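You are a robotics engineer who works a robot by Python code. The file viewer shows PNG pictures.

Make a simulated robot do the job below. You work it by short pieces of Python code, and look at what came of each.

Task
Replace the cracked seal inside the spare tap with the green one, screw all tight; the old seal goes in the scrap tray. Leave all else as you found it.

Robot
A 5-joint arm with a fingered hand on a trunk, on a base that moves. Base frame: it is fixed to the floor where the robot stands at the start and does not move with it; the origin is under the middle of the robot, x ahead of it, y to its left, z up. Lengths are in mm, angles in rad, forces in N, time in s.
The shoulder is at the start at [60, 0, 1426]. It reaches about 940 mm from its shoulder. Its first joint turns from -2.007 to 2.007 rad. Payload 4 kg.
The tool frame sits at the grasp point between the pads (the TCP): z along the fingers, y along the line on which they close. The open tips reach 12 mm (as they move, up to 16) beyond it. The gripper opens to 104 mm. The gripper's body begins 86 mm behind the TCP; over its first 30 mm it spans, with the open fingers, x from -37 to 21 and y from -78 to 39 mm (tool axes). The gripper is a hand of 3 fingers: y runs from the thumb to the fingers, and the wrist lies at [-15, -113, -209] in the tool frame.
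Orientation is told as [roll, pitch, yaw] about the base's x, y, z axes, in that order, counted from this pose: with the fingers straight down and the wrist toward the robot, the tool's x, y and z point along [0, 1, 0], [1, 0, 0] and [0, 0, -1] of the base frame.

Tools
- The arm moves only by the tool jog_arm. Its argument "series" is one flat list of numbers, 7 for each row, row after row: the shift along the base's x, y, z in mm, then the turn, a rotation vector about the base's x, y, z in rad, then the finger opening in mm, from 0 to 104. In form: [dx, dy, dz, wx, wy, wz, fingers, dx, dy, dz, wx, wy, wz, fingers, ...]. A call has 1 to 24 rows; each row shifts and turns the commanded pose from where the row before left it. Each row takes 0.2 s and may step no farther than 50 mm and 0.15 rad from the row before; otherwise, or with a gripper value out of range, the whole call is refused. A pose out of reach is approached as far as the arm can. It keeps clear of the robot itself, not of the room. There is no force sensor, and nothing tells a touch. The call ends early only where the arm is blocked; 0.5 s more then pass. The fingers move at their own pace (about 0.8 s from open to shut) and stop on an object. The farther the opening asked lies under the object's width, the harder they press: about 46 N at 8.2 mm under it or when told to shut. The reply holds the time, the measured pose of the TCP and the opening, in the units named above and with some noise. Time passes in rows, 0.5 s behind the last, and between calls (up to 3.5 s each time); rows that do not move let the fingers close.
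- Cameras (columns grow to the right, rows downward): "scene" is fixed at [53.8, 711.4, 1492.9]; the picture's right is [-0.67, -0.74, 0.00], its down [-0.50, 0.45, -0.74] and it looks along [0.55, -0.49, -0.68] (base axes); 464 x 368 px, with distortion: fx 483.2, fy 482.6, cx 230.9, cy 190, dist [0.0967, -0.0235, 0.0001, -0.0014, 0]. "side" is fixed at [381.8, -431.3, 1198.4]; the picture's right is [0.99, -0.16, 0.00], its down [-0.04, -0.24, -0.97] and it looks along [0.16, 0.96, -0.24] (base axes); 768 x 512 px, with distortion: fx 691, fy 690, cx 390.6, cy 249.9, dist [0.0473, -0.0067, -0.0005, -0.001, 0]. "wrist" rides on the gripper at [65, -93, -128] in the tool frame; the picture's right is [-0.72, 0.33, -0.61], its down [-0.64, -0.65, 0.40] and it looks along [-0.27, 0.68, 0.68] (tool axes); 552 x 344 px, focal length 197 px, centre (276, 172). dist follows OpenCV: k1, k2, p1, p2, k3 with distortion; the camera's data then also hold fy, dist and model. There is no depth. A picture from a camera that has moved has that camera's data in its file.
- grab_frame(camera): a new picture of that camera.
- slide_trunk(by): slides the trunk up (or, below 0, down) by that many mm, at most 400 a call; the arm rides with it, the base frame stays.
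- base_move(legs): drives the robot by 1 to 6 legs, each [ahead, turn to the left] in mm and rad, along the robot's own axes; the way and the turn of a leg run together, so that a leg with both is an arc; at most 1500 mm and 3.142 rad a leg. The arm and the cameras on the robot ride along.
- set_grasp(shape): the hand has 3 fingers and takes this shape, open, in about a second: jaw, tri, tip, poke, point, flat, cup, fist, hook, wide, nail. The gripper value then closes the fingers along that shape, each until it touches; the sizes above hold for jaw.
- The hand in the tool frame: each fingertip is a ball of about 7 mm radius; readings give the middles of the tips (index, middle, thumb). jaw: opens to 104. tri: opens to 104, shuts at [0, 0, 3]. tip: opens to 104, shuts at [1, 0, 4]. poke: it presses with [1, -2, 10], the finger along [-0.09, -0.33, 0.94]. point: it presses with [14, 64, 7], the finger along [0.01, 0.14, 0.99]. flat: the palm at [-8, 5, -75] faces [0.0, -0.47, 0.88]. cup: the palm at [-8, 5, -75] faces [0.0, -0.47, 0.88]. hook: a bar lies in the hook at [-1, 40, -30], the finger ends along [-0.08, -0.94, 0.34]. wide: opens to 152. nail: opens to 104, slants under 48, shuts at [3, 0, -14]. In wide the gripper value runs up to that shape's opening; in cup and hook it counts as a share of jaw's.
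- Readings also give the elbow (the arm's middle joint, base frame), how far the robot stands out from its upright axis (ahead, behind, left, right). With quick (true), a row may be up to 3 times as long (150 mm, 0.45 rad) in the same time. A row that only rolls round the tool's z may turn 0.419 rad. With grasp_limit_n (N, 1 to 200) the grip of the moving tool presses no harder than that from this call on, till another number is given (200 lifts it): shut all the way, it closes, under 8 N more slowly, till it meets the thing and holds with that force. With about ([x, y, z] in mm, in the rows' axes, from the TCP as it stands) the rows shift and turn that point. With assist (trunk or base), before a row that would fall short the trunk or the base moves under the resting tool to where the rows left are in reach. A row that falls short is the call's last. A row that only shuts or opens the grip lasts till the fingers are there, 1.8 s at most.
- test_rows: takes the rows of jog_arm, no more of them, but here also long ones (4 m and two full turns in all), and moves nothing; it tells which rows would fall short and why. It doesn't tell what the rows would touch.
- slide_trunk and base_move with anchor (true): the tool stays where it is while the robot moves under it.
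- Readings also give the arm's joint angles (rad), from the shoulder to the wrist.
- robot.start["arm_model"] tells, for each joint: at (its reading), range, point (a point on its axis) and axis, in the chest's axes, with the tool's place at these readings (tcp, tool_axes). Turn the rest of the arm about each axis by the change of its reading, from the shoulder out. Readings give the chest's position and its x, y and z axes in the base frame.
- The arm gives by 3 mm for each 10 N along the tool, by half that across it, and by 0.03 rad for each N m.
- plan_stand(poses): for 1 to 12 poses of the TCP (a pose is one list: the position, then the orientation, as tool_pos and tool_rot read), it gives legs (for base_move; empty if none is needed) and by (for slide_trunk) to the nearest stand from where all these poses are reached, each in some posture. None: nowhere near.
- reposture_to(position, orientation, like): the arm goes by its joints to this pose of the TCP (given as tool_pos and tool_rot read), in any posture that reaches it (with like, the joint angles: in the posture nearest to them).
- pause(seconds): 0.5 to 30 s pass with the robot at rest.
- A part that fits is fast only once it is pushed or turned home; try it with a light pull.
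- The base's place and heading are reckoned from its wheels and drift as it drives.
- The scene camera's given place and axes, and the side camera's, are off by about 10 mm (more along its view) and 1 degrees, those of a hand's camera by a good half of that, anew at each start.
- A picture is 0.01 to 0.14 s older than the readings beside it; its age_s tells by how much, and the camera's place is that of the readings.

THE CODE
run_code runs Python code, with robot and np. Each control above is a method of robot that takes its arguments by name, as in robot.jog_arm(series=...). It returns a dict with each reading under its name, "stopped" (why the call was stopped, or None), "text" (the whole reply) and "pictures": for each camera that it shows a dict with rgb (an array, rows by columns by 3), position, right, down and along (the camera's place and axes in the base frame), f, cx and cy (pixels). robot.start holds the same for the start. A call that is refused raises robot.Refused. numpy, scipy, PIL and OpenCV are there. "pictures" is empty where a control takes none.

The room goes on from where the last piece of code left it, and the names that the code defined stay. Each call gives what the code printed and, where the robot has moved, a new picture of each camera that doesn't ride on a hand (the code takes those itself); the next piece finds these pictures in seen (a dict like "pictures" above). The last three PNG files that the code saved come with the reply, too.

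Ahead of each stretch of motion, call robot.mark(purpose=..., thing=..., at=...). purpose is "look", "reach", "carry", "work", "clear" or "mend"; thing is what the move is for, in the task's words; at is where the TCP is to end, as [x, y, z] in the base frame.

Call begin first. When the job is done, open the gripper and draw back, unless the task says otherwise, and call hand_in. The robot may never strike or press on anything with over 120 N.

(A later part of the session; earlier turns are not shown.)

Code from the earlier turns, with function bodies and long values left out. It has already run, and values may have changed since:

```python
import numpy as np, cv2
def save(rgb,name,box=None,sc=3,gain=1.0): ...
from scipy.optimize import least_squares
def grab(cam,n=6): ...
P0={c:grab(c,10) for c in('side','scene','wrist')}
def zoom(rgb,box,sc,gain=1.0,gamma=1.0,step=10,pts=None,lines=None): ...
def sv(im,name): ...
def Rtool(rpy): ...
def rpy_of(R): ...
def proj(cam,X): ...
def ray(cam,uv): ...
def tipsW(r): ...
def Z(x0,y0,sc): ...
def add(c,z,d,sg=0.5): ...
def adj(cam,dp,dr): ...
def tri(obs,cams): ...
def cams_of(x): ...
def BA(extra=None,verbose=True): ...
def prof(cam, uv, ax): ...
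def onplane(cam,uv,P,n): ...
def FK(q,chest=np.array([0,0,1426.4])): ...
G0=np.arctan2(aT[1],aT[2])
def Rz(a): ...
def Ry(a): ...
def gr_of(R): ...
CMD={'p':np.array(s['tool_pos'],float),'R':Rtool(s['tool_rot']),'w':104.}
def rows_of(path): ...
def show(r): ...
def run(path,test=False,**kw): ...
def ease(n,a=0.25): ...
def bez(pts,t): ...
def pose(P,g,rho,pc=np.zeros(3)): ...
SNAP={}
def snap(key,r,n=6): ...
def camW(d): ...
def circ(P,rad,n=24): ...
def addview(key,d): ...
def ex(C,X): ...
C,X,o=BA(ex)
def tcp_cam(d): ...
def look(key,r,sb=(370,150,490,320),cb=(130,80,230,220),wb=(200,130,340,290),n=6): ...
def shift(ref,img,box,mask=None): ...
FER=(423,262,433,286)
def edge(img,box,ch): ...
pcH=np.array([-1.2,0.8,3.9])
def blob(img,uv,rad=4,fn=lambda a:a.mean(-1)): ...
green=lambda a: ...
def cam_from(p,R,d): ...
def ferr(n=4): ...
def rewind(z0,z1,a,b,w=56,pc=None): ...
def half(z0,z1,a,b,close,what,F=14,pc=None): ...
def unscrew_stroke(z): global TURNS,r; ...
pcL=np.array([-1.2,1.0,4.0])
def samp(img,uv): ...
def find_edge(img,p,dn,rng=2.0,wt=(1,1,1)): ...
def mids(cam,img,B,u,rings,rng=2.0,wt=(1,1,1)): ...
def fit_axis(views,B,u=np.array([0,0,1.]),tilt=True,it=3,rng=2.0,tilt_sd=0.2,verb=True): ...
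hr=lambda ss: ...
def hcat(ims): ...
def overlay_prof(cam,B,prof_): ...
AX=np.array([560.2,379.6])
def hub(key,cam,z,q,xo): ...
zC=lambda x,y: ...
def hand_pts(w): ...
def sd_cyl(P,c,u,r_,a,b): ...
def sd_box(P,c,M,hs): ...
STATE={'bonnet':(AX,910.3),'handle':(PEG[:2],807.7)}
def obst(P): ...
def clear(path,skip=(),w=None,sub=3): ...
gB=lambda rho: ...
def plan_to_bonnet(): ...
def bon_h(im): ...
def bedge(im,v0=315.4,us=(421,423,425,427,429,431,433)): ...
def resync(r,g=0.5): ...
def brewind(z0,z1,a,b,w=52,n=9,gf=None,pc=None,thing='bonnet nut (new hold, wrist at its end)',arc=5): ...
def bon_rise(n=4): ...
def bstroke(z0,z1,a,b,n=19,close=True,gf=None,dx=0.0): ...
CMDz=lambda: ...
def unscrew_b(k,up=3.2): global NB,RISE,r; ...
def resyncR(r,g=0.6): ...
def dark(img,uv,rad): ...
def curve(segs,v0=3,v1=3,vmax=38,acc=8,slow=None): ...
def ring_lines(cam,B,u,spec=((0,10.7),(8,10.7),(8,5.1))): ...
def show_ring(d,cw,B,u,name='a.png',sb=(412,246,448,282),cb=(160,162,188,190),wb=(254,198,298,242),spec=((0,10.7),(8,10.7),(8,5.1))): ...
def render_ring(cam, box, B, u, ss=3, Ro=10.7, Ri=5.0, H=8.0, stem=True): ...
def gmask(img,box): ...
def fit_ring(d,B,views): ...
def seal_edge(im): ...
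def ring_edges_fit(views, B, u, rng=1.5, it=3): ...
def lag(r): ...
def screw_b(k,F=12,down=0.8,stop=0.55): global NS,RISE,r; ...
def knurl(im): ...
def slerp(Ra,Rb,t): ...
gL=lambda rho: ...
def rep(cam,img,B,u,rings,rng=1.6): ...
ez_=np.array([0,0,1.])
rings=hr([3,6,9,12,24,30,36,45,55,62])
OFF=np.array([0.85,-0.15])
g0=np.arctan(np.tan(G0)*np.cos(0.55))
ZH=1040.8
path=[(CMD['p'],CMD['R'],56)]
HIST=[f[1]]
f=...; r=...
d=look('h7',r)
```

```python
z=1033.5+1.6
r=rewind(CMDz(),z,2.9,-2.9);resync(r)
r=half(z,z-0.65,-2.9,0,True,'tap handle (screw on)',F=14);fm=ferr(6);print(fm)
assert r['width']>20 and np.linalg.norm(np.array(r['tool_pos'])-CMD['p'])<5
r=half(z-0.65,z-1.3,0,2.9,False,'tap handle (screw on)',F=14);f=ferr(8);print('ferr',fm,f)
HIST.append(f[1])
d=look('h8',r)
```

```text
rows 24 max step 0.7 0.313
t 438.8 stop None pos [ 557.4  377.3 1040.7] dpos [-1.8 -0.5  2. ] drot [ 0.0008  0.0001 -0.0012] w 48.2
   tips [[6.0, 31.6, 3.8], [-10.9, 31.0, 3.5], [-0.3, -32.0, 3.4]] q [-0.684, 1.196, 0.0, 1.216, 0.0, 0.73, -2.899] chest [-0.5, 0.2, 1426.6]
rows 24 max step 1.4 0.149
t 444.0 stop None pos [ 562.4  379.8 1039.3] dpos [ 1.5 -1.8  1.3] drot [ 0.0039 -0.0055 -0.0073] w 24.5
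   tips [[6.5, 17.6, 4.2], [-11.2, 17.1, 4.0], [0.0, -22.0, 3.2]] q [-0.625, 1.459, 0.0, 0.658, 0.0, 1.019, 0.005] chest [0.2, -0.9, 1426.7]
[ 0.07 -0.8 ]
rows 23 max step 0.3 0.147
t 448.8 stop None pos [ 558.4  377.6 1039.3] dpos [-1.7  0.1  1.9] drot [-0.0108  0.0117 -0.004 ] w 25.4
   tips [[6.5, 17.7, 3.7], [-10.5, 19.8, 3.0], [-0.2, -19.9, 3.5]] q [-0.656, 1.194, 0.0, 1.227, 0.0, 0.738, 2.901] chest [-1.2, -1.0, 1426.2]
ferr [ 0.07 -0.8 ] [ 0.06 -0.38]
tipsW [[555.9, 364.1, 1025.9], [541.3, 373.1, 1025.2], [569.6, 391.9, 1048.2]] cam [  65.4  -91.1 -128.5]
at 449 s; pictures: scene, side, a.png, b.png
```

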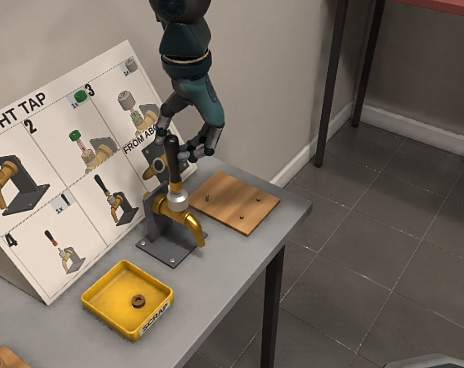

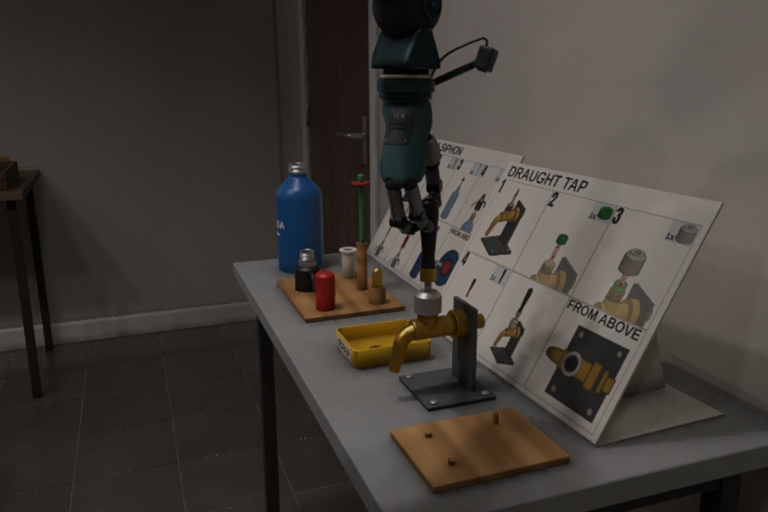

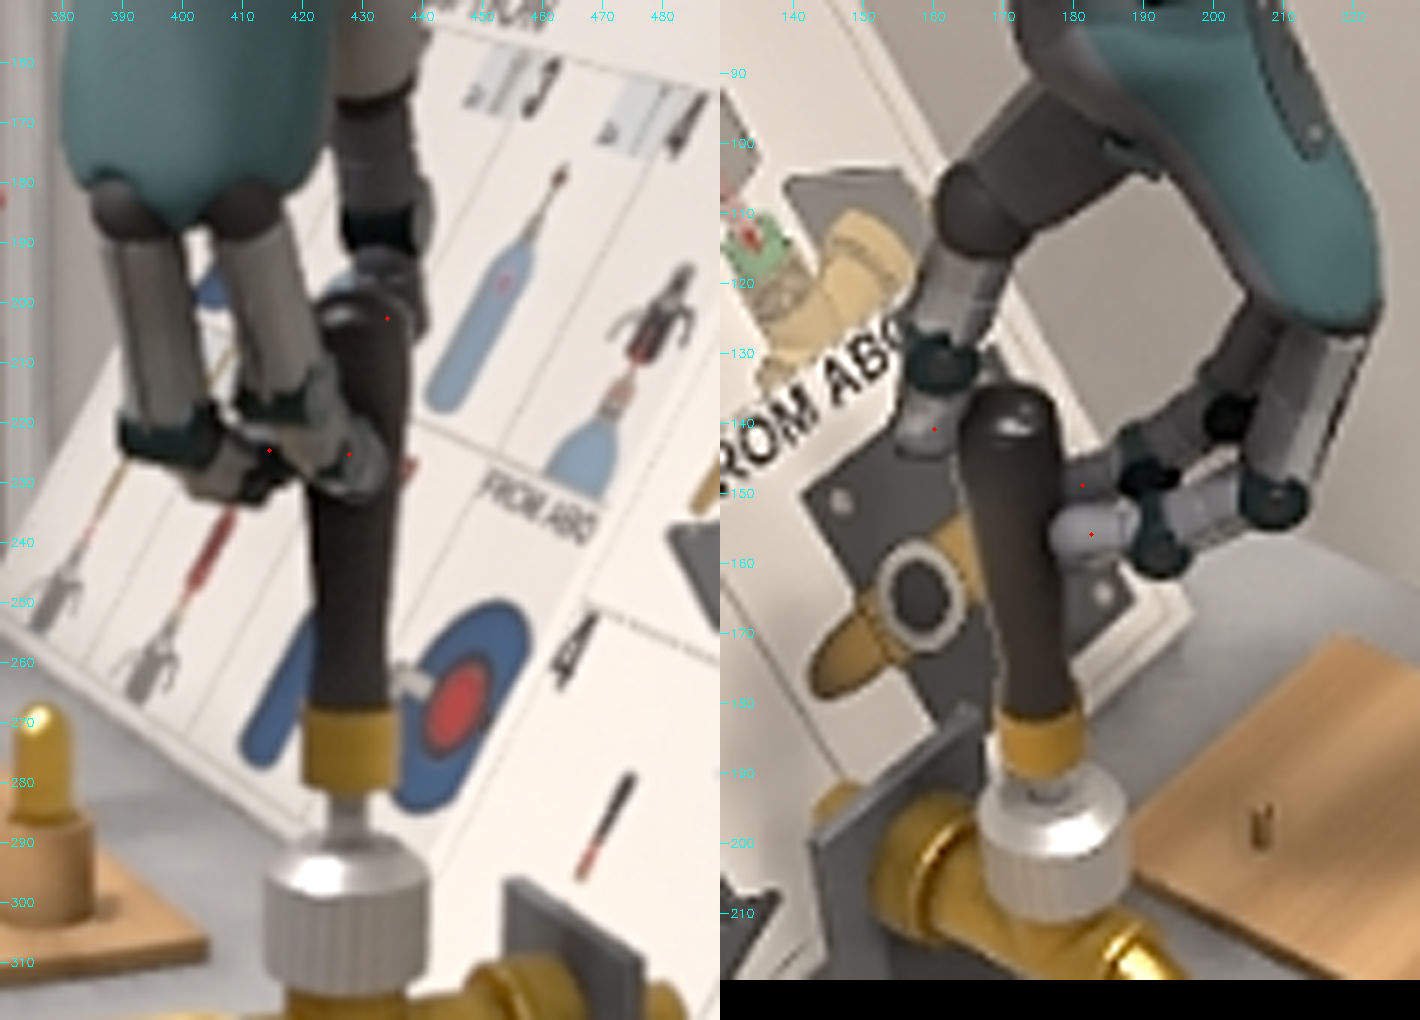

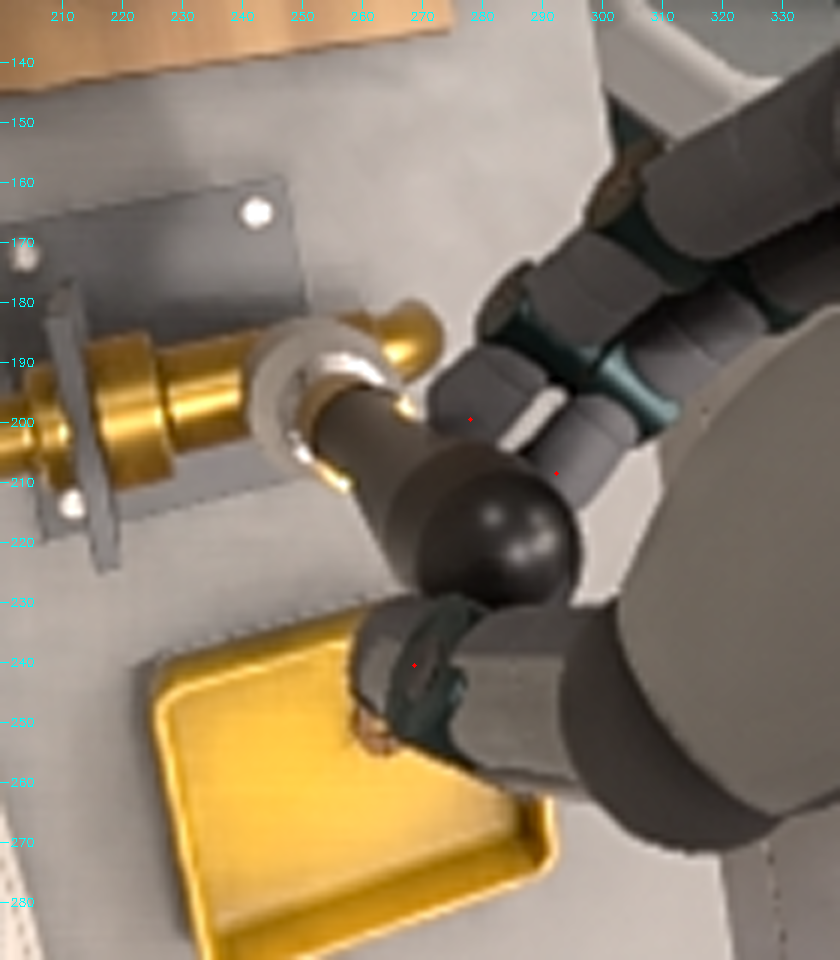

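```python
z=1032.6
r=rewind(CMDz(),z,2.9,-2.9);resync(r)
def piece(z0,z1,a,b,n,close,F,what='tap handle (tighten)'):
    robot.mark(purpose='work',thing=what,at=[float(v) for v in pose(np.r_[AX,z1],0,b,pcH)[0]])
    path=([(*pose(np.r_[AX,z0],0,a,pcH),0)] if close else [])+[(*pose(np.r_[AX,z0+(z1-z0)*t],0,a+(b-a)*t,pcH),0) for t in ease(n,0.2)]
    r=run(path,grasp_limit_n=F);assert r['stopped'] is None;return r
r=piece(z,z-0.4,-2.9,-0.7,19,True,22);print('ferr',ferr(12))
d=look('h9',r)
```

```text
rows 24 max step 0.7 0.313
t 454.9 stop None pos [ 559.4  378.  1037.3] dpos [0.2 0.2 1.1] drot [-0.0016  0.0034  0.0032] w 47.8
   tips [[6.0, 30.5, 3.8], [-10.7, 31.1, 3.5], [0.0, -32.0, 2.4]] q [-0.684, 1.208, 0.0, 1.199, 0.0, 0.737, -2.904] chest [-0.0, 0.2, 1425.7]
rows 20 max step 0.6 0.142
t 460.4 stop None pos [ 559.7  380.3 1037.1] dpos [ 0.3 -1.2  1.3] drot [ 0.0095 -0.0118 -0.0023] w 24.0
   tips [[7.3, 17.5, 3.6], [-10.3, 18.3, 3.7], [-1.0, -21.9, 3.3]] q [-0.668, 1.452, 0.0, 0.677, 0.0, 0.997, -0.7] chest [0.0, -0.9, 1426.3]
ferr [ 0.09 -0.11]
tipsW [[555.1, 393.5, 1023.8], [572.4, 390.5, 1023.4], [556.6, 360.9, 1047.4]] cam [  64.7  -92.7 -127. ]
at 460 s; pictures: scene, side, a.png, b.png
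```

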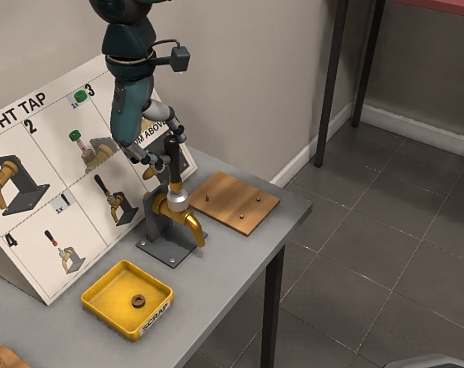

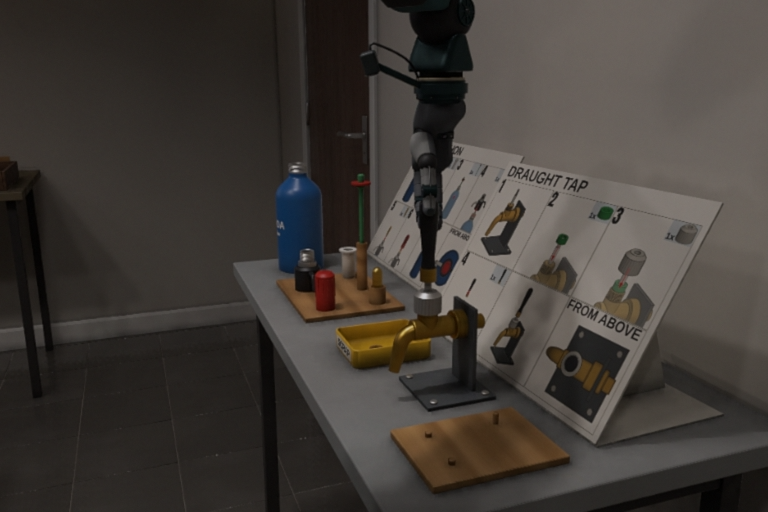

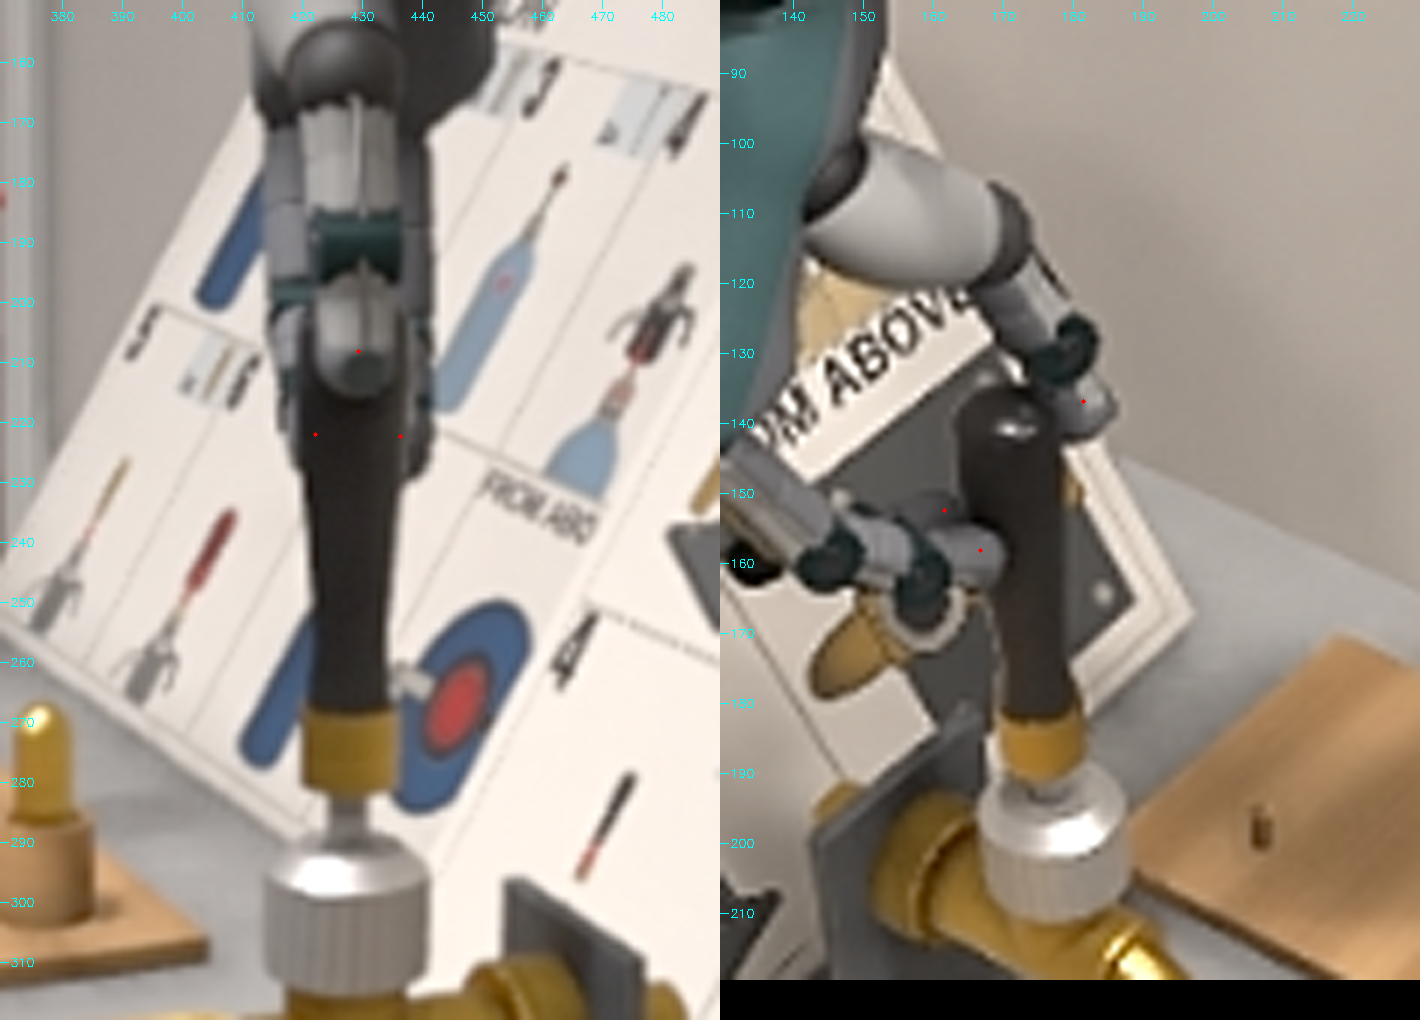

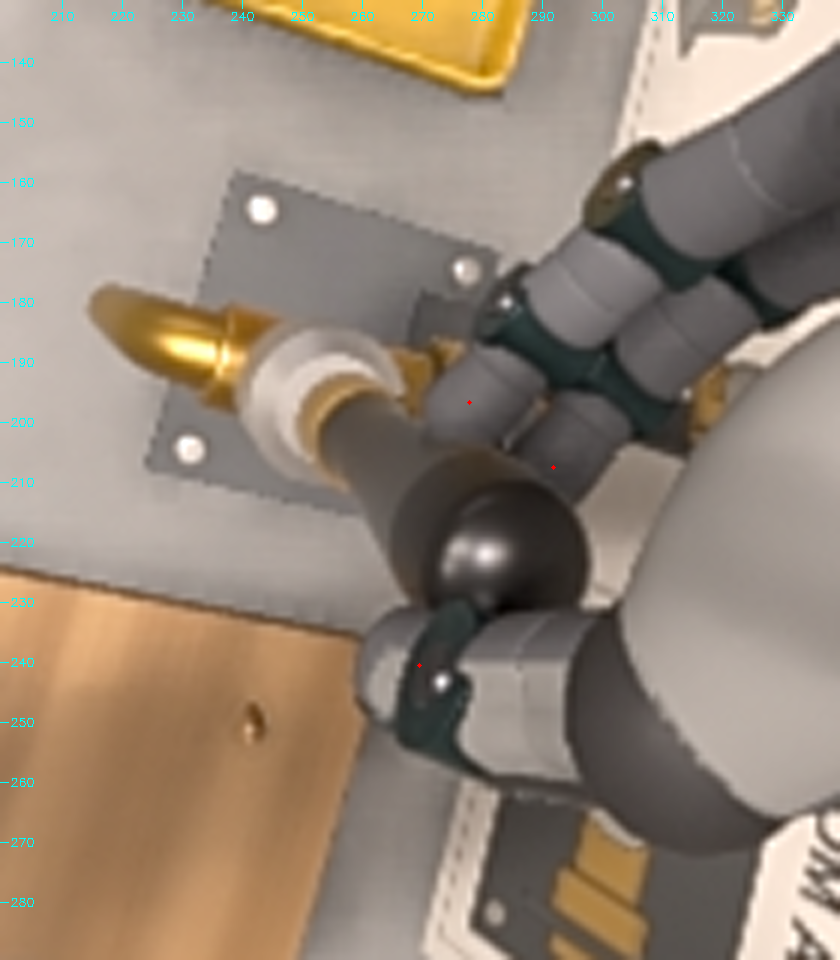

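```python
r=piece(z-0.4,z-0.55,-0.7,0.2,9,False,32);print('ferr',ferr(16),ferr(16))
d=look('h10',r)
```

```text
rows 9 max step 0.3 0.122
t 462.6 stop None pos [ 563.2  379.1 1036.9] dpos [ 1.9 -2.3  1.3] drot [ 0.0164 -0.0209  0.0012] w 21.1
   tips [[5.6, 16.4, 3.1], [-11.3, 16.3, 3.2], [-6.1, -21.2, 1.8]] q [-0.613, 1.421, 0.0, 0.742, 0.0, 0.955, 0.195] chest [0.0, -1.2, 1426.3]
ferr [ 0.08 -0.04] [ 0.09 -0.04]
tipsW [[571.5, 389.0, 1024.9], [578.2, 373.5, 1024.8], [549.0, 366.0, 1047.7]] cam [  65.4  -92.2 -128.7]
at 463 s; pictures: scene, side, a.png, b.png
```

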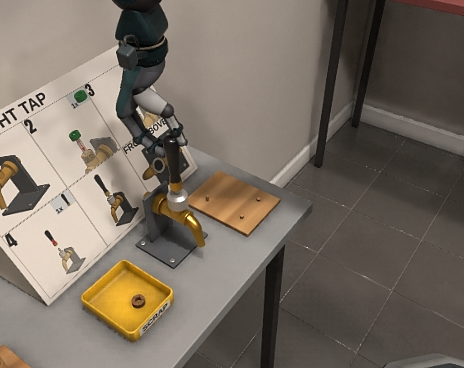

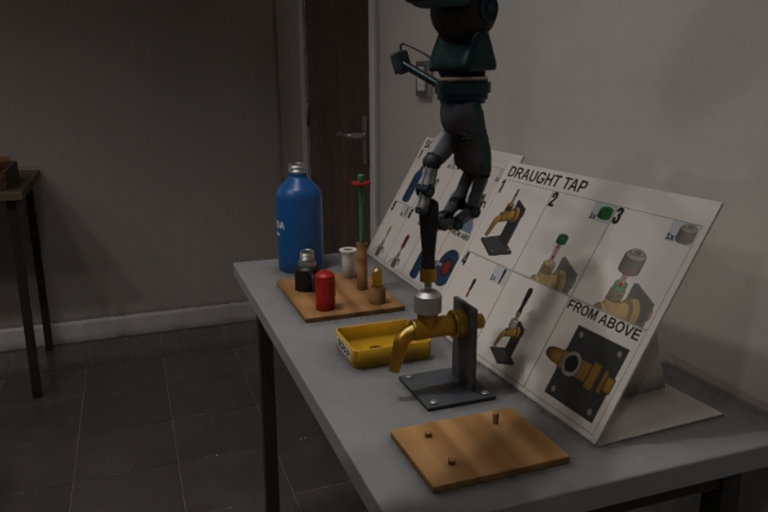

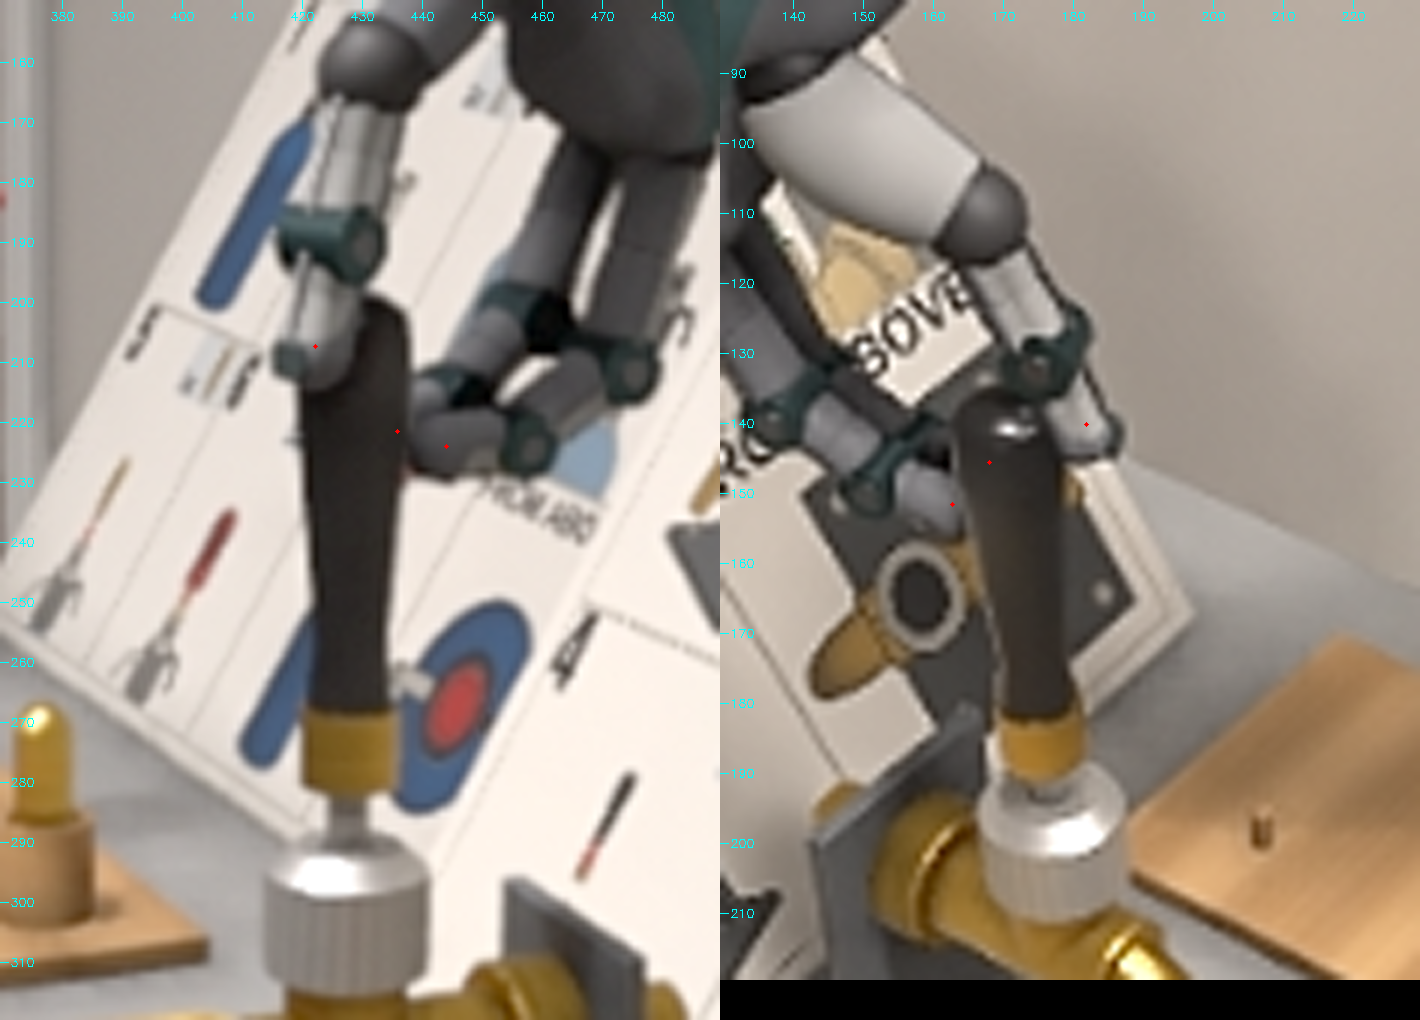

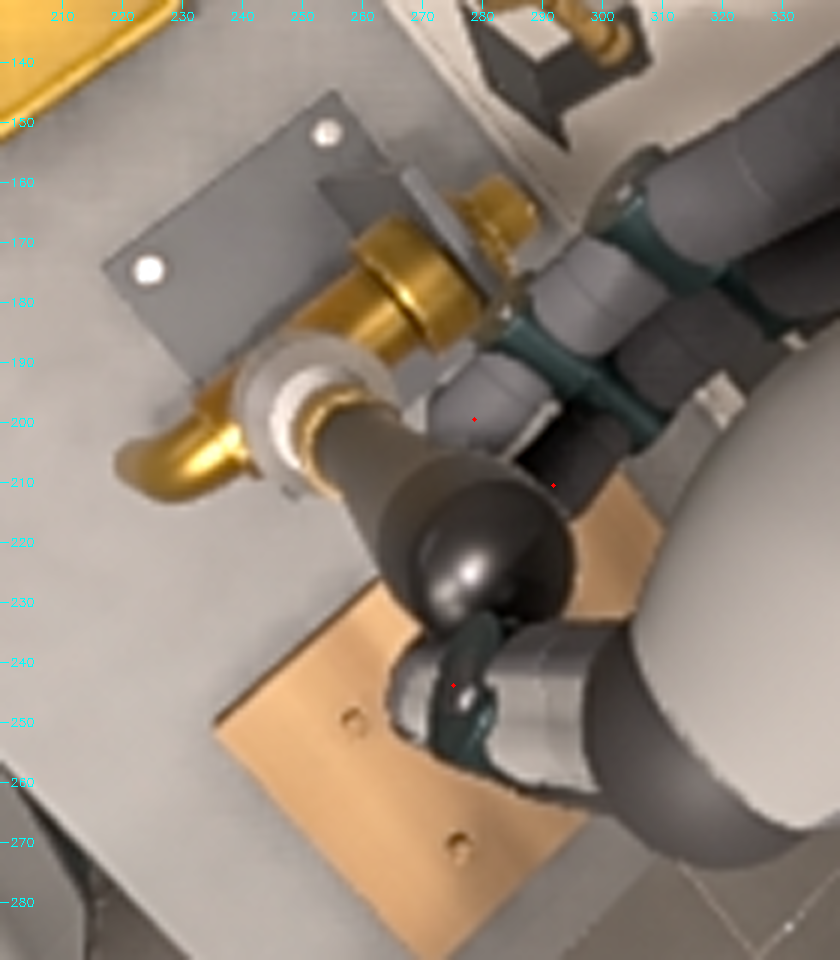

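```python
from scipy.ndimage import map_coordinates,gaussian_filter
def ferr_im(ref,im,box=None,order=3):
    x0,y0,x1,y1=box or FER;A=gaussian_filter(ref,(.6,.6,0))[y0:y1,x0:x1];B=gaussian_filter(im,(.6,.6,0));yy,xx=np.mgrid[y0:y1,x0:x1]
    f=lambda v:(np.stack([map_coordinates(B[...,c],[yy+v[1],xx+v[0]],order=order) for c in range(3)],-1)*v[2]-A).ravel()
    b=least_squares(f,[0.05,-0.1,1.]);return np.round(b.x[:2],3)
print(FER)
now=grab('side',24)['rgb']
for box in (None,(423,265,433,273),(422,277,434,286),(420,279,425,286)):
    print(box)
    for k in ('pre1','grip1','turn1','turn2','h8','h9','h10'):
        print('  ',k,ferr_im(P0['side']['rgb'],SNAP[k]['side']['rgb'],box),ferr_im(SNAP['grip1']['side']['rgb'],SNAP[k]['side']['rgb'],box))
    print('   now',ferr_im(P0['side']['rgb'],now,box),ferr_im(SNAP['grip1']['side']['rgb'],now,box))
sv(np.hstack([zoom(SNAP['grip1']['side']['rgb'],(410,255,446,300),14,1.8,0.7),zoom(now,(410,255,446,300),14,1.8,0.7)]),'a.png')
```

```text
(423, 262, 433, 286)
None
   pre1 [ 0.053 -0.005] [ 0.014 -0.013]
   grip1 [0.039 0.007] [0. 0.]
   turn1 [ 0.082 -0.553] [ 0.04  -0.558]
   turn2 [ 0.022 -0.817] [-0.016 -0.823]
   h8 [ 0.048 -0.376] [ 0.007 -0.383]
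   h9 [ 0.066 -0.101] [ 0.027 -0.107]
   h10 [ 0.063 -0.024] [ 0.026 -0.033]
   now [ 0.068 -0.022] [ 0.03 -0.03]
(423, 265, 433, 273)
   pre1 [0.543 0.009] [ 0.513 -0.015]
   grip1 [-0.085  0.022] [-0.  0.]
   turn1 [ 0.806 -0.639] [ 0.635 -0.666]
   turn2 [-0.821 -0.838] [-0.729 -0.86 ]
   h8 [-0.028 -0.394] [-0.083 -0.419]
   h9 [ 0.407 -0.097] [ 0.401 -0.118]
   h10 [ 0.988 -0.015] [ 0.932 -0.042]
   now [ 0.96  -0.013] [ 0.908 -0.038]
(422, 277, 434, 286)
   pre1 [0.052 0.002] [ 0.015 -0.025]
   grip1 [0.037 0.026] [0. 0.]
   turn1 [ 0.078 -0.433] [ 0.038 -0.46 ]
   turn2 [ 0.028 -0.788] [-0.007 -0.815]
   h8 [ 0.046 -0.348] [ 0.008 -0.375]
   h9 [ 0.067 -0.075] [ 0.03 -0.1 ]
   h10 [ 0.062 -0.005] [ 0.027 -0.032]
   now [ 0.066 -0.003] [ 0.031 -0.03 ]
(420, 279, 425, 286)
   pre1 [0.008 0.001] [ 0.01  -0.095]
   grip1 [-0.002  0.098] [-0.  0.]
   turn1 [ 0.03  -0.375] [ 0.03  -0.472]
   turn2 [ 0.048 -0.792] [ 0.053 -0.889]
   h8 [ 0.003 -0.325] [ 0.003 -0.422]
   h9 [-0.006 -0.083] [-0.005 -0.18 ]
   h10 [ 0.016 -0.002] [ 0.018 -0.098]
   now [ 0.011 -0.   ] [ 0.012 -0.097]
at 463 s; pictures: a.png
```

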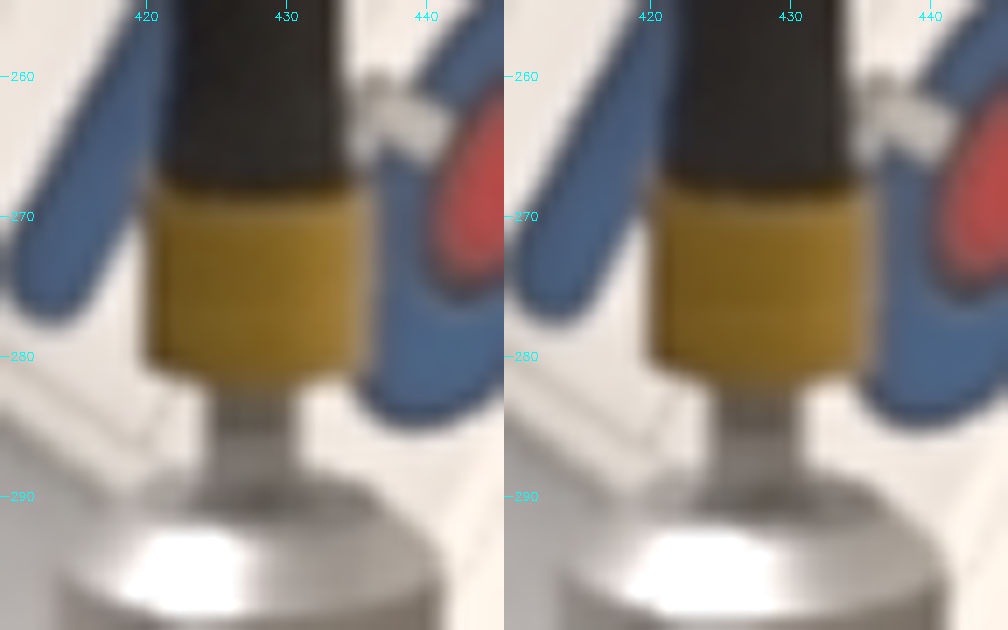

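```python
ref=now
z2=1031.3
robot.mark(purpose='reach',thing='tap handle (re-seat the slipping thumb)',at=[float(v) for v in pose(np.r_[AX,z2],0,0.2,pcH)[0]])
r=run([(CMD['p'],CMD['R'],40),(*pose(np.r_[AX,z2],0,0.2,pcH),40)]);resync(r,0.4)
r=piece(z2,z2-0.1,0.2,0.7,6,True,36)
im=grab('side',24)['rgb']
for box in (None,(423,265,433,273),(422,277,434,286)): print(ferr_im(P0['side']['rgb'],im,box),ferr_im(ref,im,box))
d=look('h11',r)
```

```text
rows 2 max step 0.8 0.0
t 464.1 stop None pos [ 561.8  381.  1037.6] dpos [ 0.5 -0.4  2.7] drot [-0.0005  0.0012 -0.0021] w 38.6
   tips [[5.8, 27.3, 3.9], [-11.2, 27.3, 4.7], [0.6, -28.4, 3.3]] q [-0.614, 1.452, 0.0, 0.681, 0.0, 1.011, 0.199] chest [-0.8, -0.5, 1426.2]
rows 7 max step 1.1 0.102
t 465.9 stop None pos [ 562.3  382.6 1037.1] dpos [0.3 2.  2.3] drot [ 0.011  -0.0189 -0.0001] w 19.8
   tips [[7.6, 12.2, 2.3], [-11.5, 20.2, 4.1], [-4.4, -21.1, 2.3]] q [-0.593, 1.36, 0.0, 0.873, 0.0, 0.887, 0.702] chest [-0.8, 0.9, 1426.6]
[ 0.077 -0.004] [0.006 0.019]
[0.704 0.018] [-0.336  0.028]
[0.076 0.002] [0.008 0.006]
tipsW [[571.6, 389.4, 1028.2], [575.0, 369.9, 1021.8], [543.5, 380.0, 1047.6]] cam [  63.4  -92.  -128.6]
at 466 s; pictures: scene, side, a.png, b.png
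```

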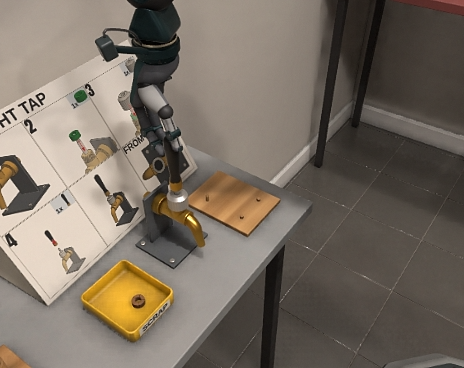

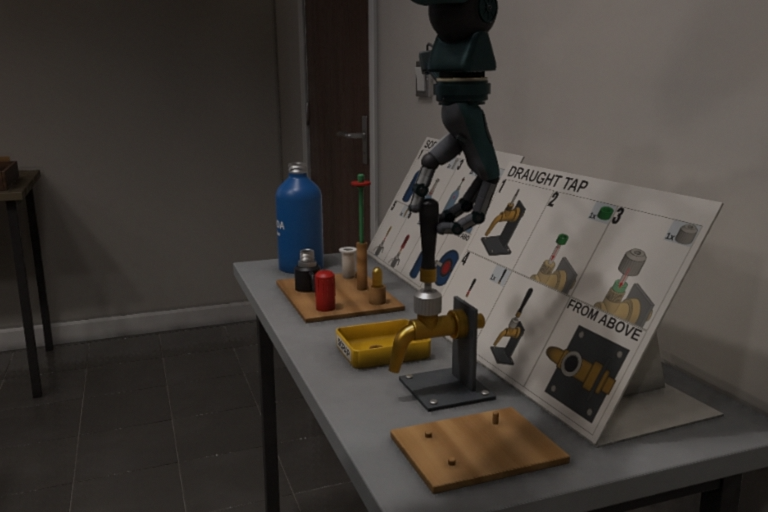

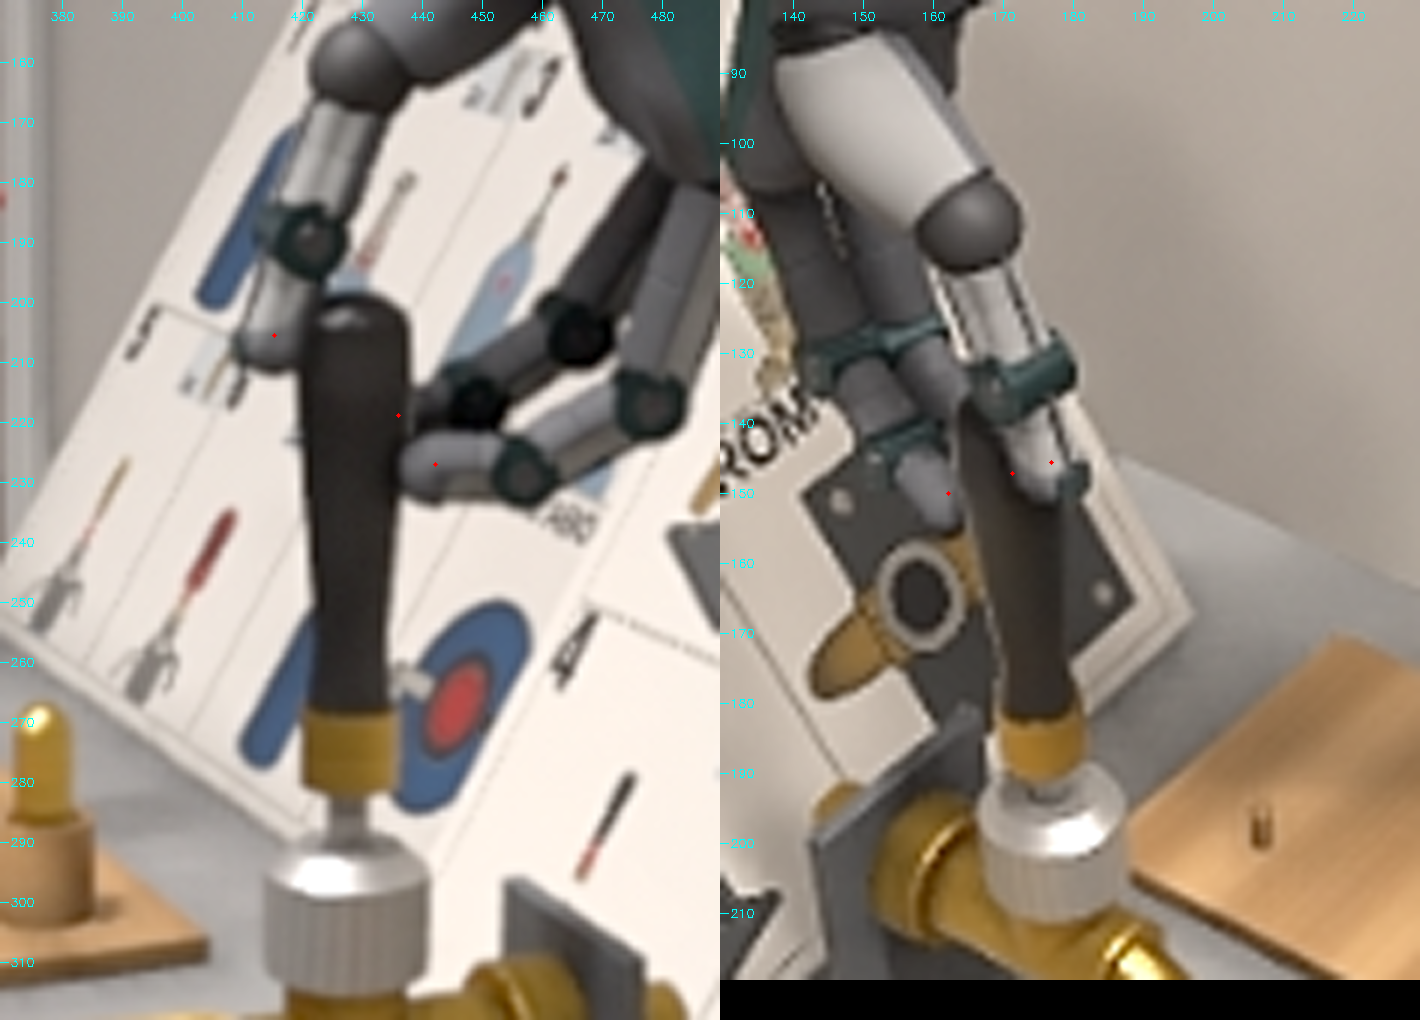

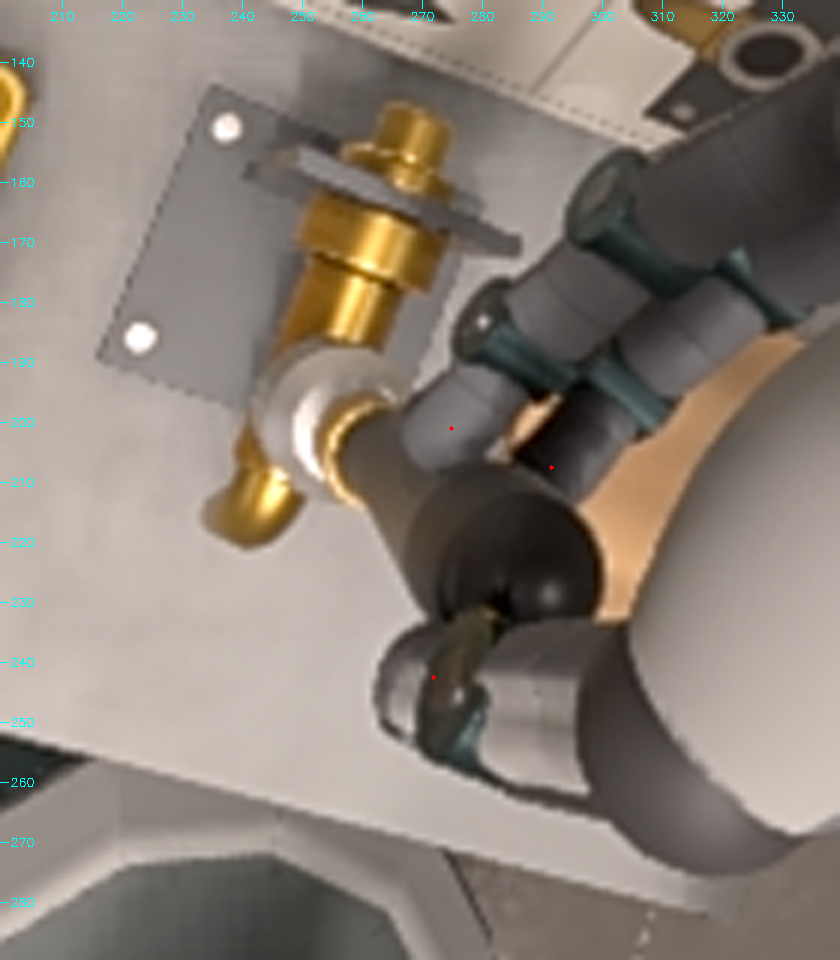

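```python
STATE['handle']=(AX,951.)
P_=np.r_[AX,z2]
E=np.array([455.,290.,1150.])
path=[(CMD['p'],CMD['R'],60)]
cv=curve([[P_,np.r_[AX,1100],np.r_[AX,1140],E]],v0=4,v1=4,vmax=32,acc=6);n=len(cv)
for i,(P,s) in enumerate(cv):
    k=np.clip((i-1)/(n-2),0,1);k=k*k*(3-2*k)
    path.append((*pose(P,0.35*k,0.7*(1-k),pcH),60+20*k))
clear(path[1:],w=60);run(path,test=True)
robot.mark(purpose='clear',thing='tap handle',at=[float(v) for v in path[-1][0]])
r=run(path)
sd=grab('side',24)['rgb'];sc=grab('scene',24)['rgb']
print('ferrule',ferr_im(P0['side']['rgb'],sd),'nut',bon_rise(12),knurl(sd)[0])
sv(np.vstack([np.hstack([zoom(P0['side']['rgb'],(250,150,600,500),2,1.8,0.7),zoom(sd,(250,150,600,500),2,1.8,0.7)])]),'a.png')
sv(np.hstack([zoom(P0['scene']['rgb'],(60,110,300,360),3,1.1,0.8),zoom(sc,(60,110,300,360),3,1.1,0.8)]),'b.png')
D=lambda a,b:np.clip(np.abs(gaussian_filter(a.astype(float),(.7,.7,0))-gaussian_filter(b.astype(float),(.7,.7,0)))*5,0,255)
A=D(P0['side']['rgb'],sd);B=D(P0['scene']['rgb'],sc)
sv(np.hstack([A,np.pad(B,((0,A.shape[0]-B.shape[0]),(0,0),(0,0)))]).astype(np.uint8),'c.png')
```

```text
{'stem': (50.6, 'mid', 0), 'pipe': (108.2, 'idx', 0), 'neck': (79.7, 'mid', 0), 'flange': (102.1, 'idx', 0), 'upright': (97.0, 'idx', 0), 'sign': (158.0, 'mid', 0), 'board': (202.1, 'mid', 0), 'handle': (9.5, 'idx', 3), 'bonnet': (72.6, 'mid', 0)}
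rows 12 max step 31.9 0.131
every row is in reach
fingertips at the last pose, as now bent (base frame): [[459.0, 303.0, 1149.0], [476.0, 292.0, 1146.0], [440.0, 276.0, 1159.0]]
rows 12 max step 31.9 0.131
t 469.6 stop None pos [ 455.7  289.3 1155.4] dpos [ 1.1 -1.9  1.4] drot [-0.0017 -0.0009 -0.0007] w 78.6
   tips [[5.8, 46.6, 4.0], [-11.4, 46.8, 3.0], [-0.2, -47.7, 2.4]] q [-0.602, 0.639, 0.0, 1.976, 0.0, 0.178, -0.003] chest [0.0, 0.3, 1425.5]
ferrule [0.015 0.007] nut [ 0.   0.   0.   0.  -0.1  0.1  0.1] (24, 13.5, 50)
at 470 s; pictures: scene, side, a.png, b.png, c.png
```

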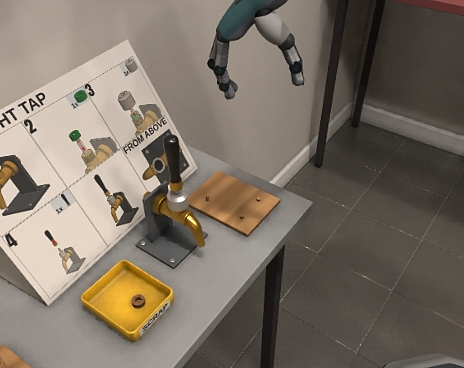

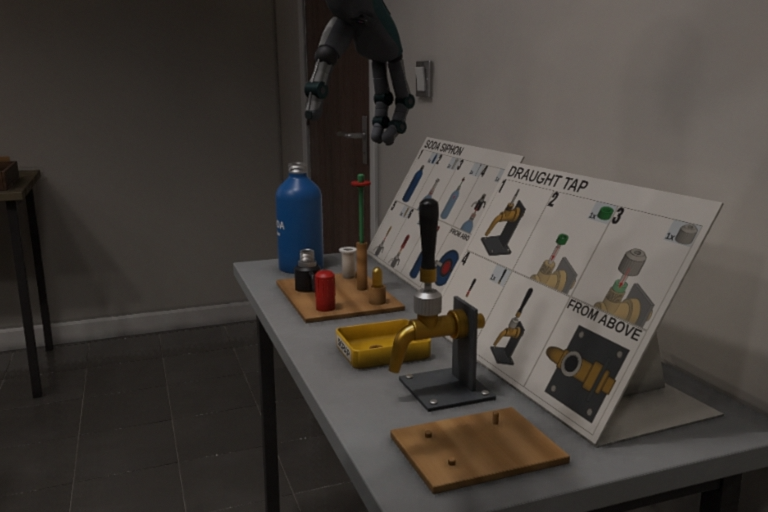

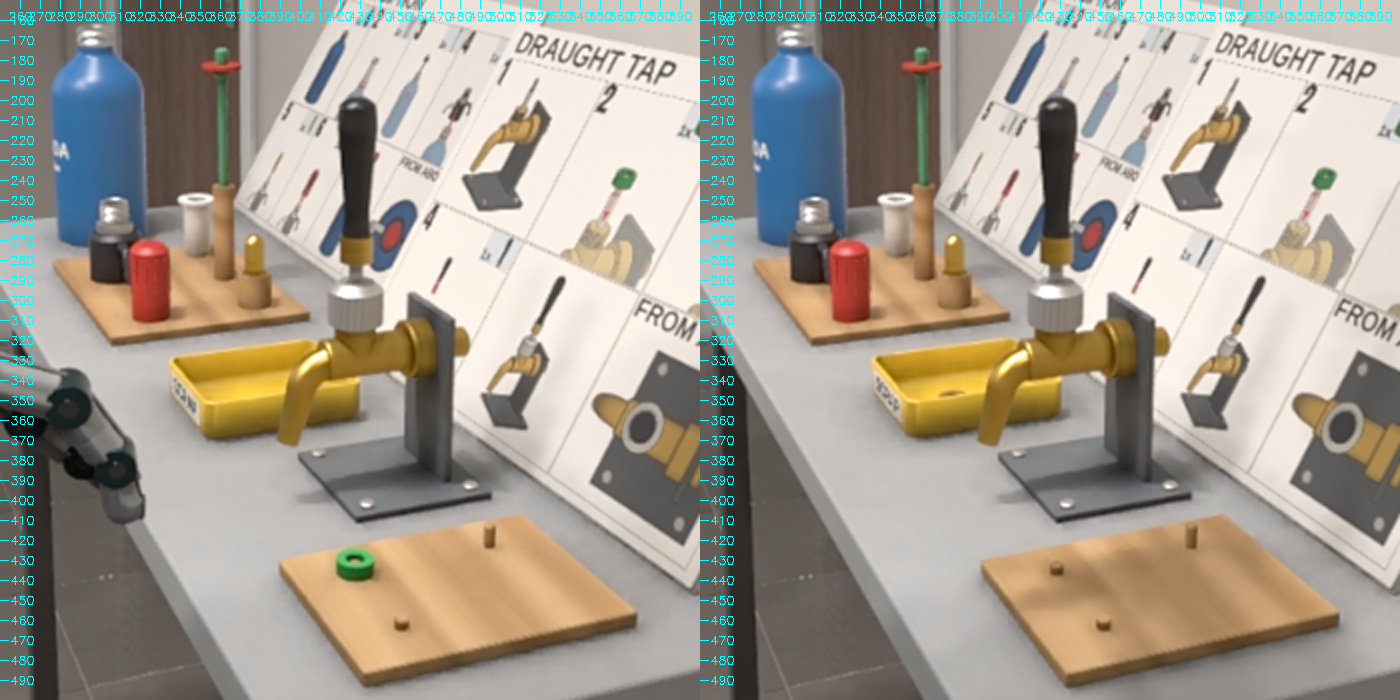

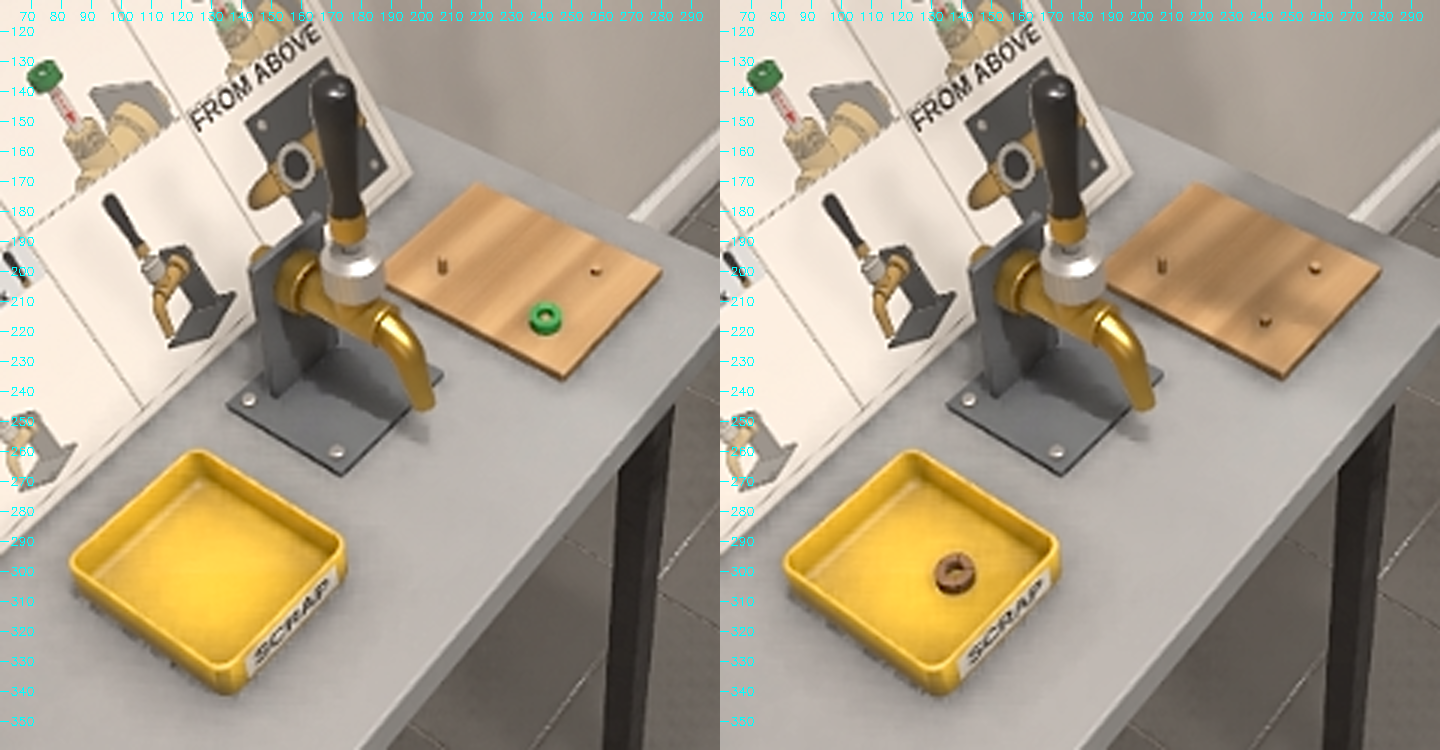

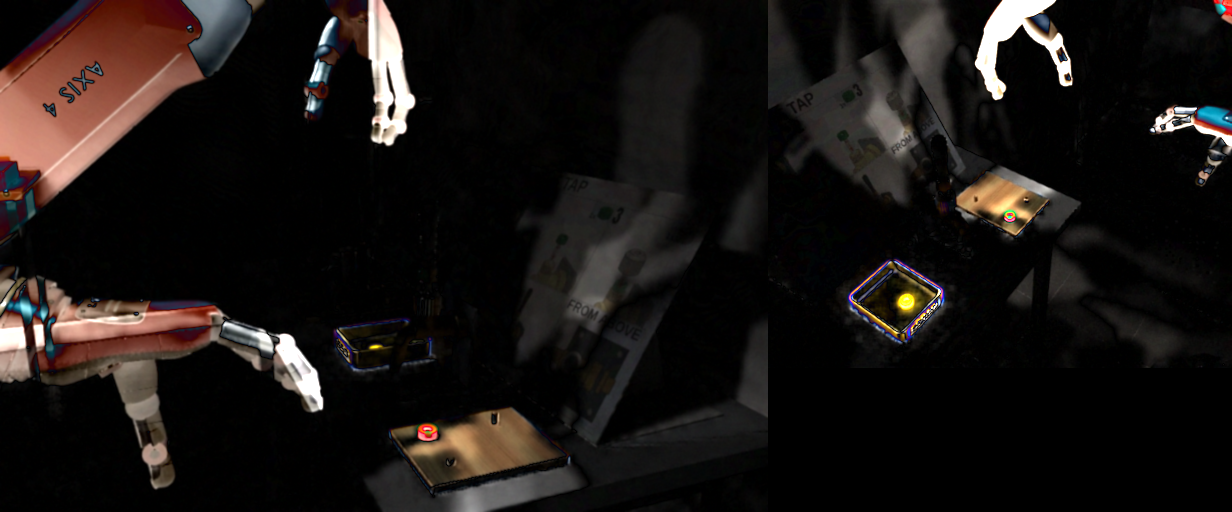

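Request:
hand_in()

```text
Handed in.
```

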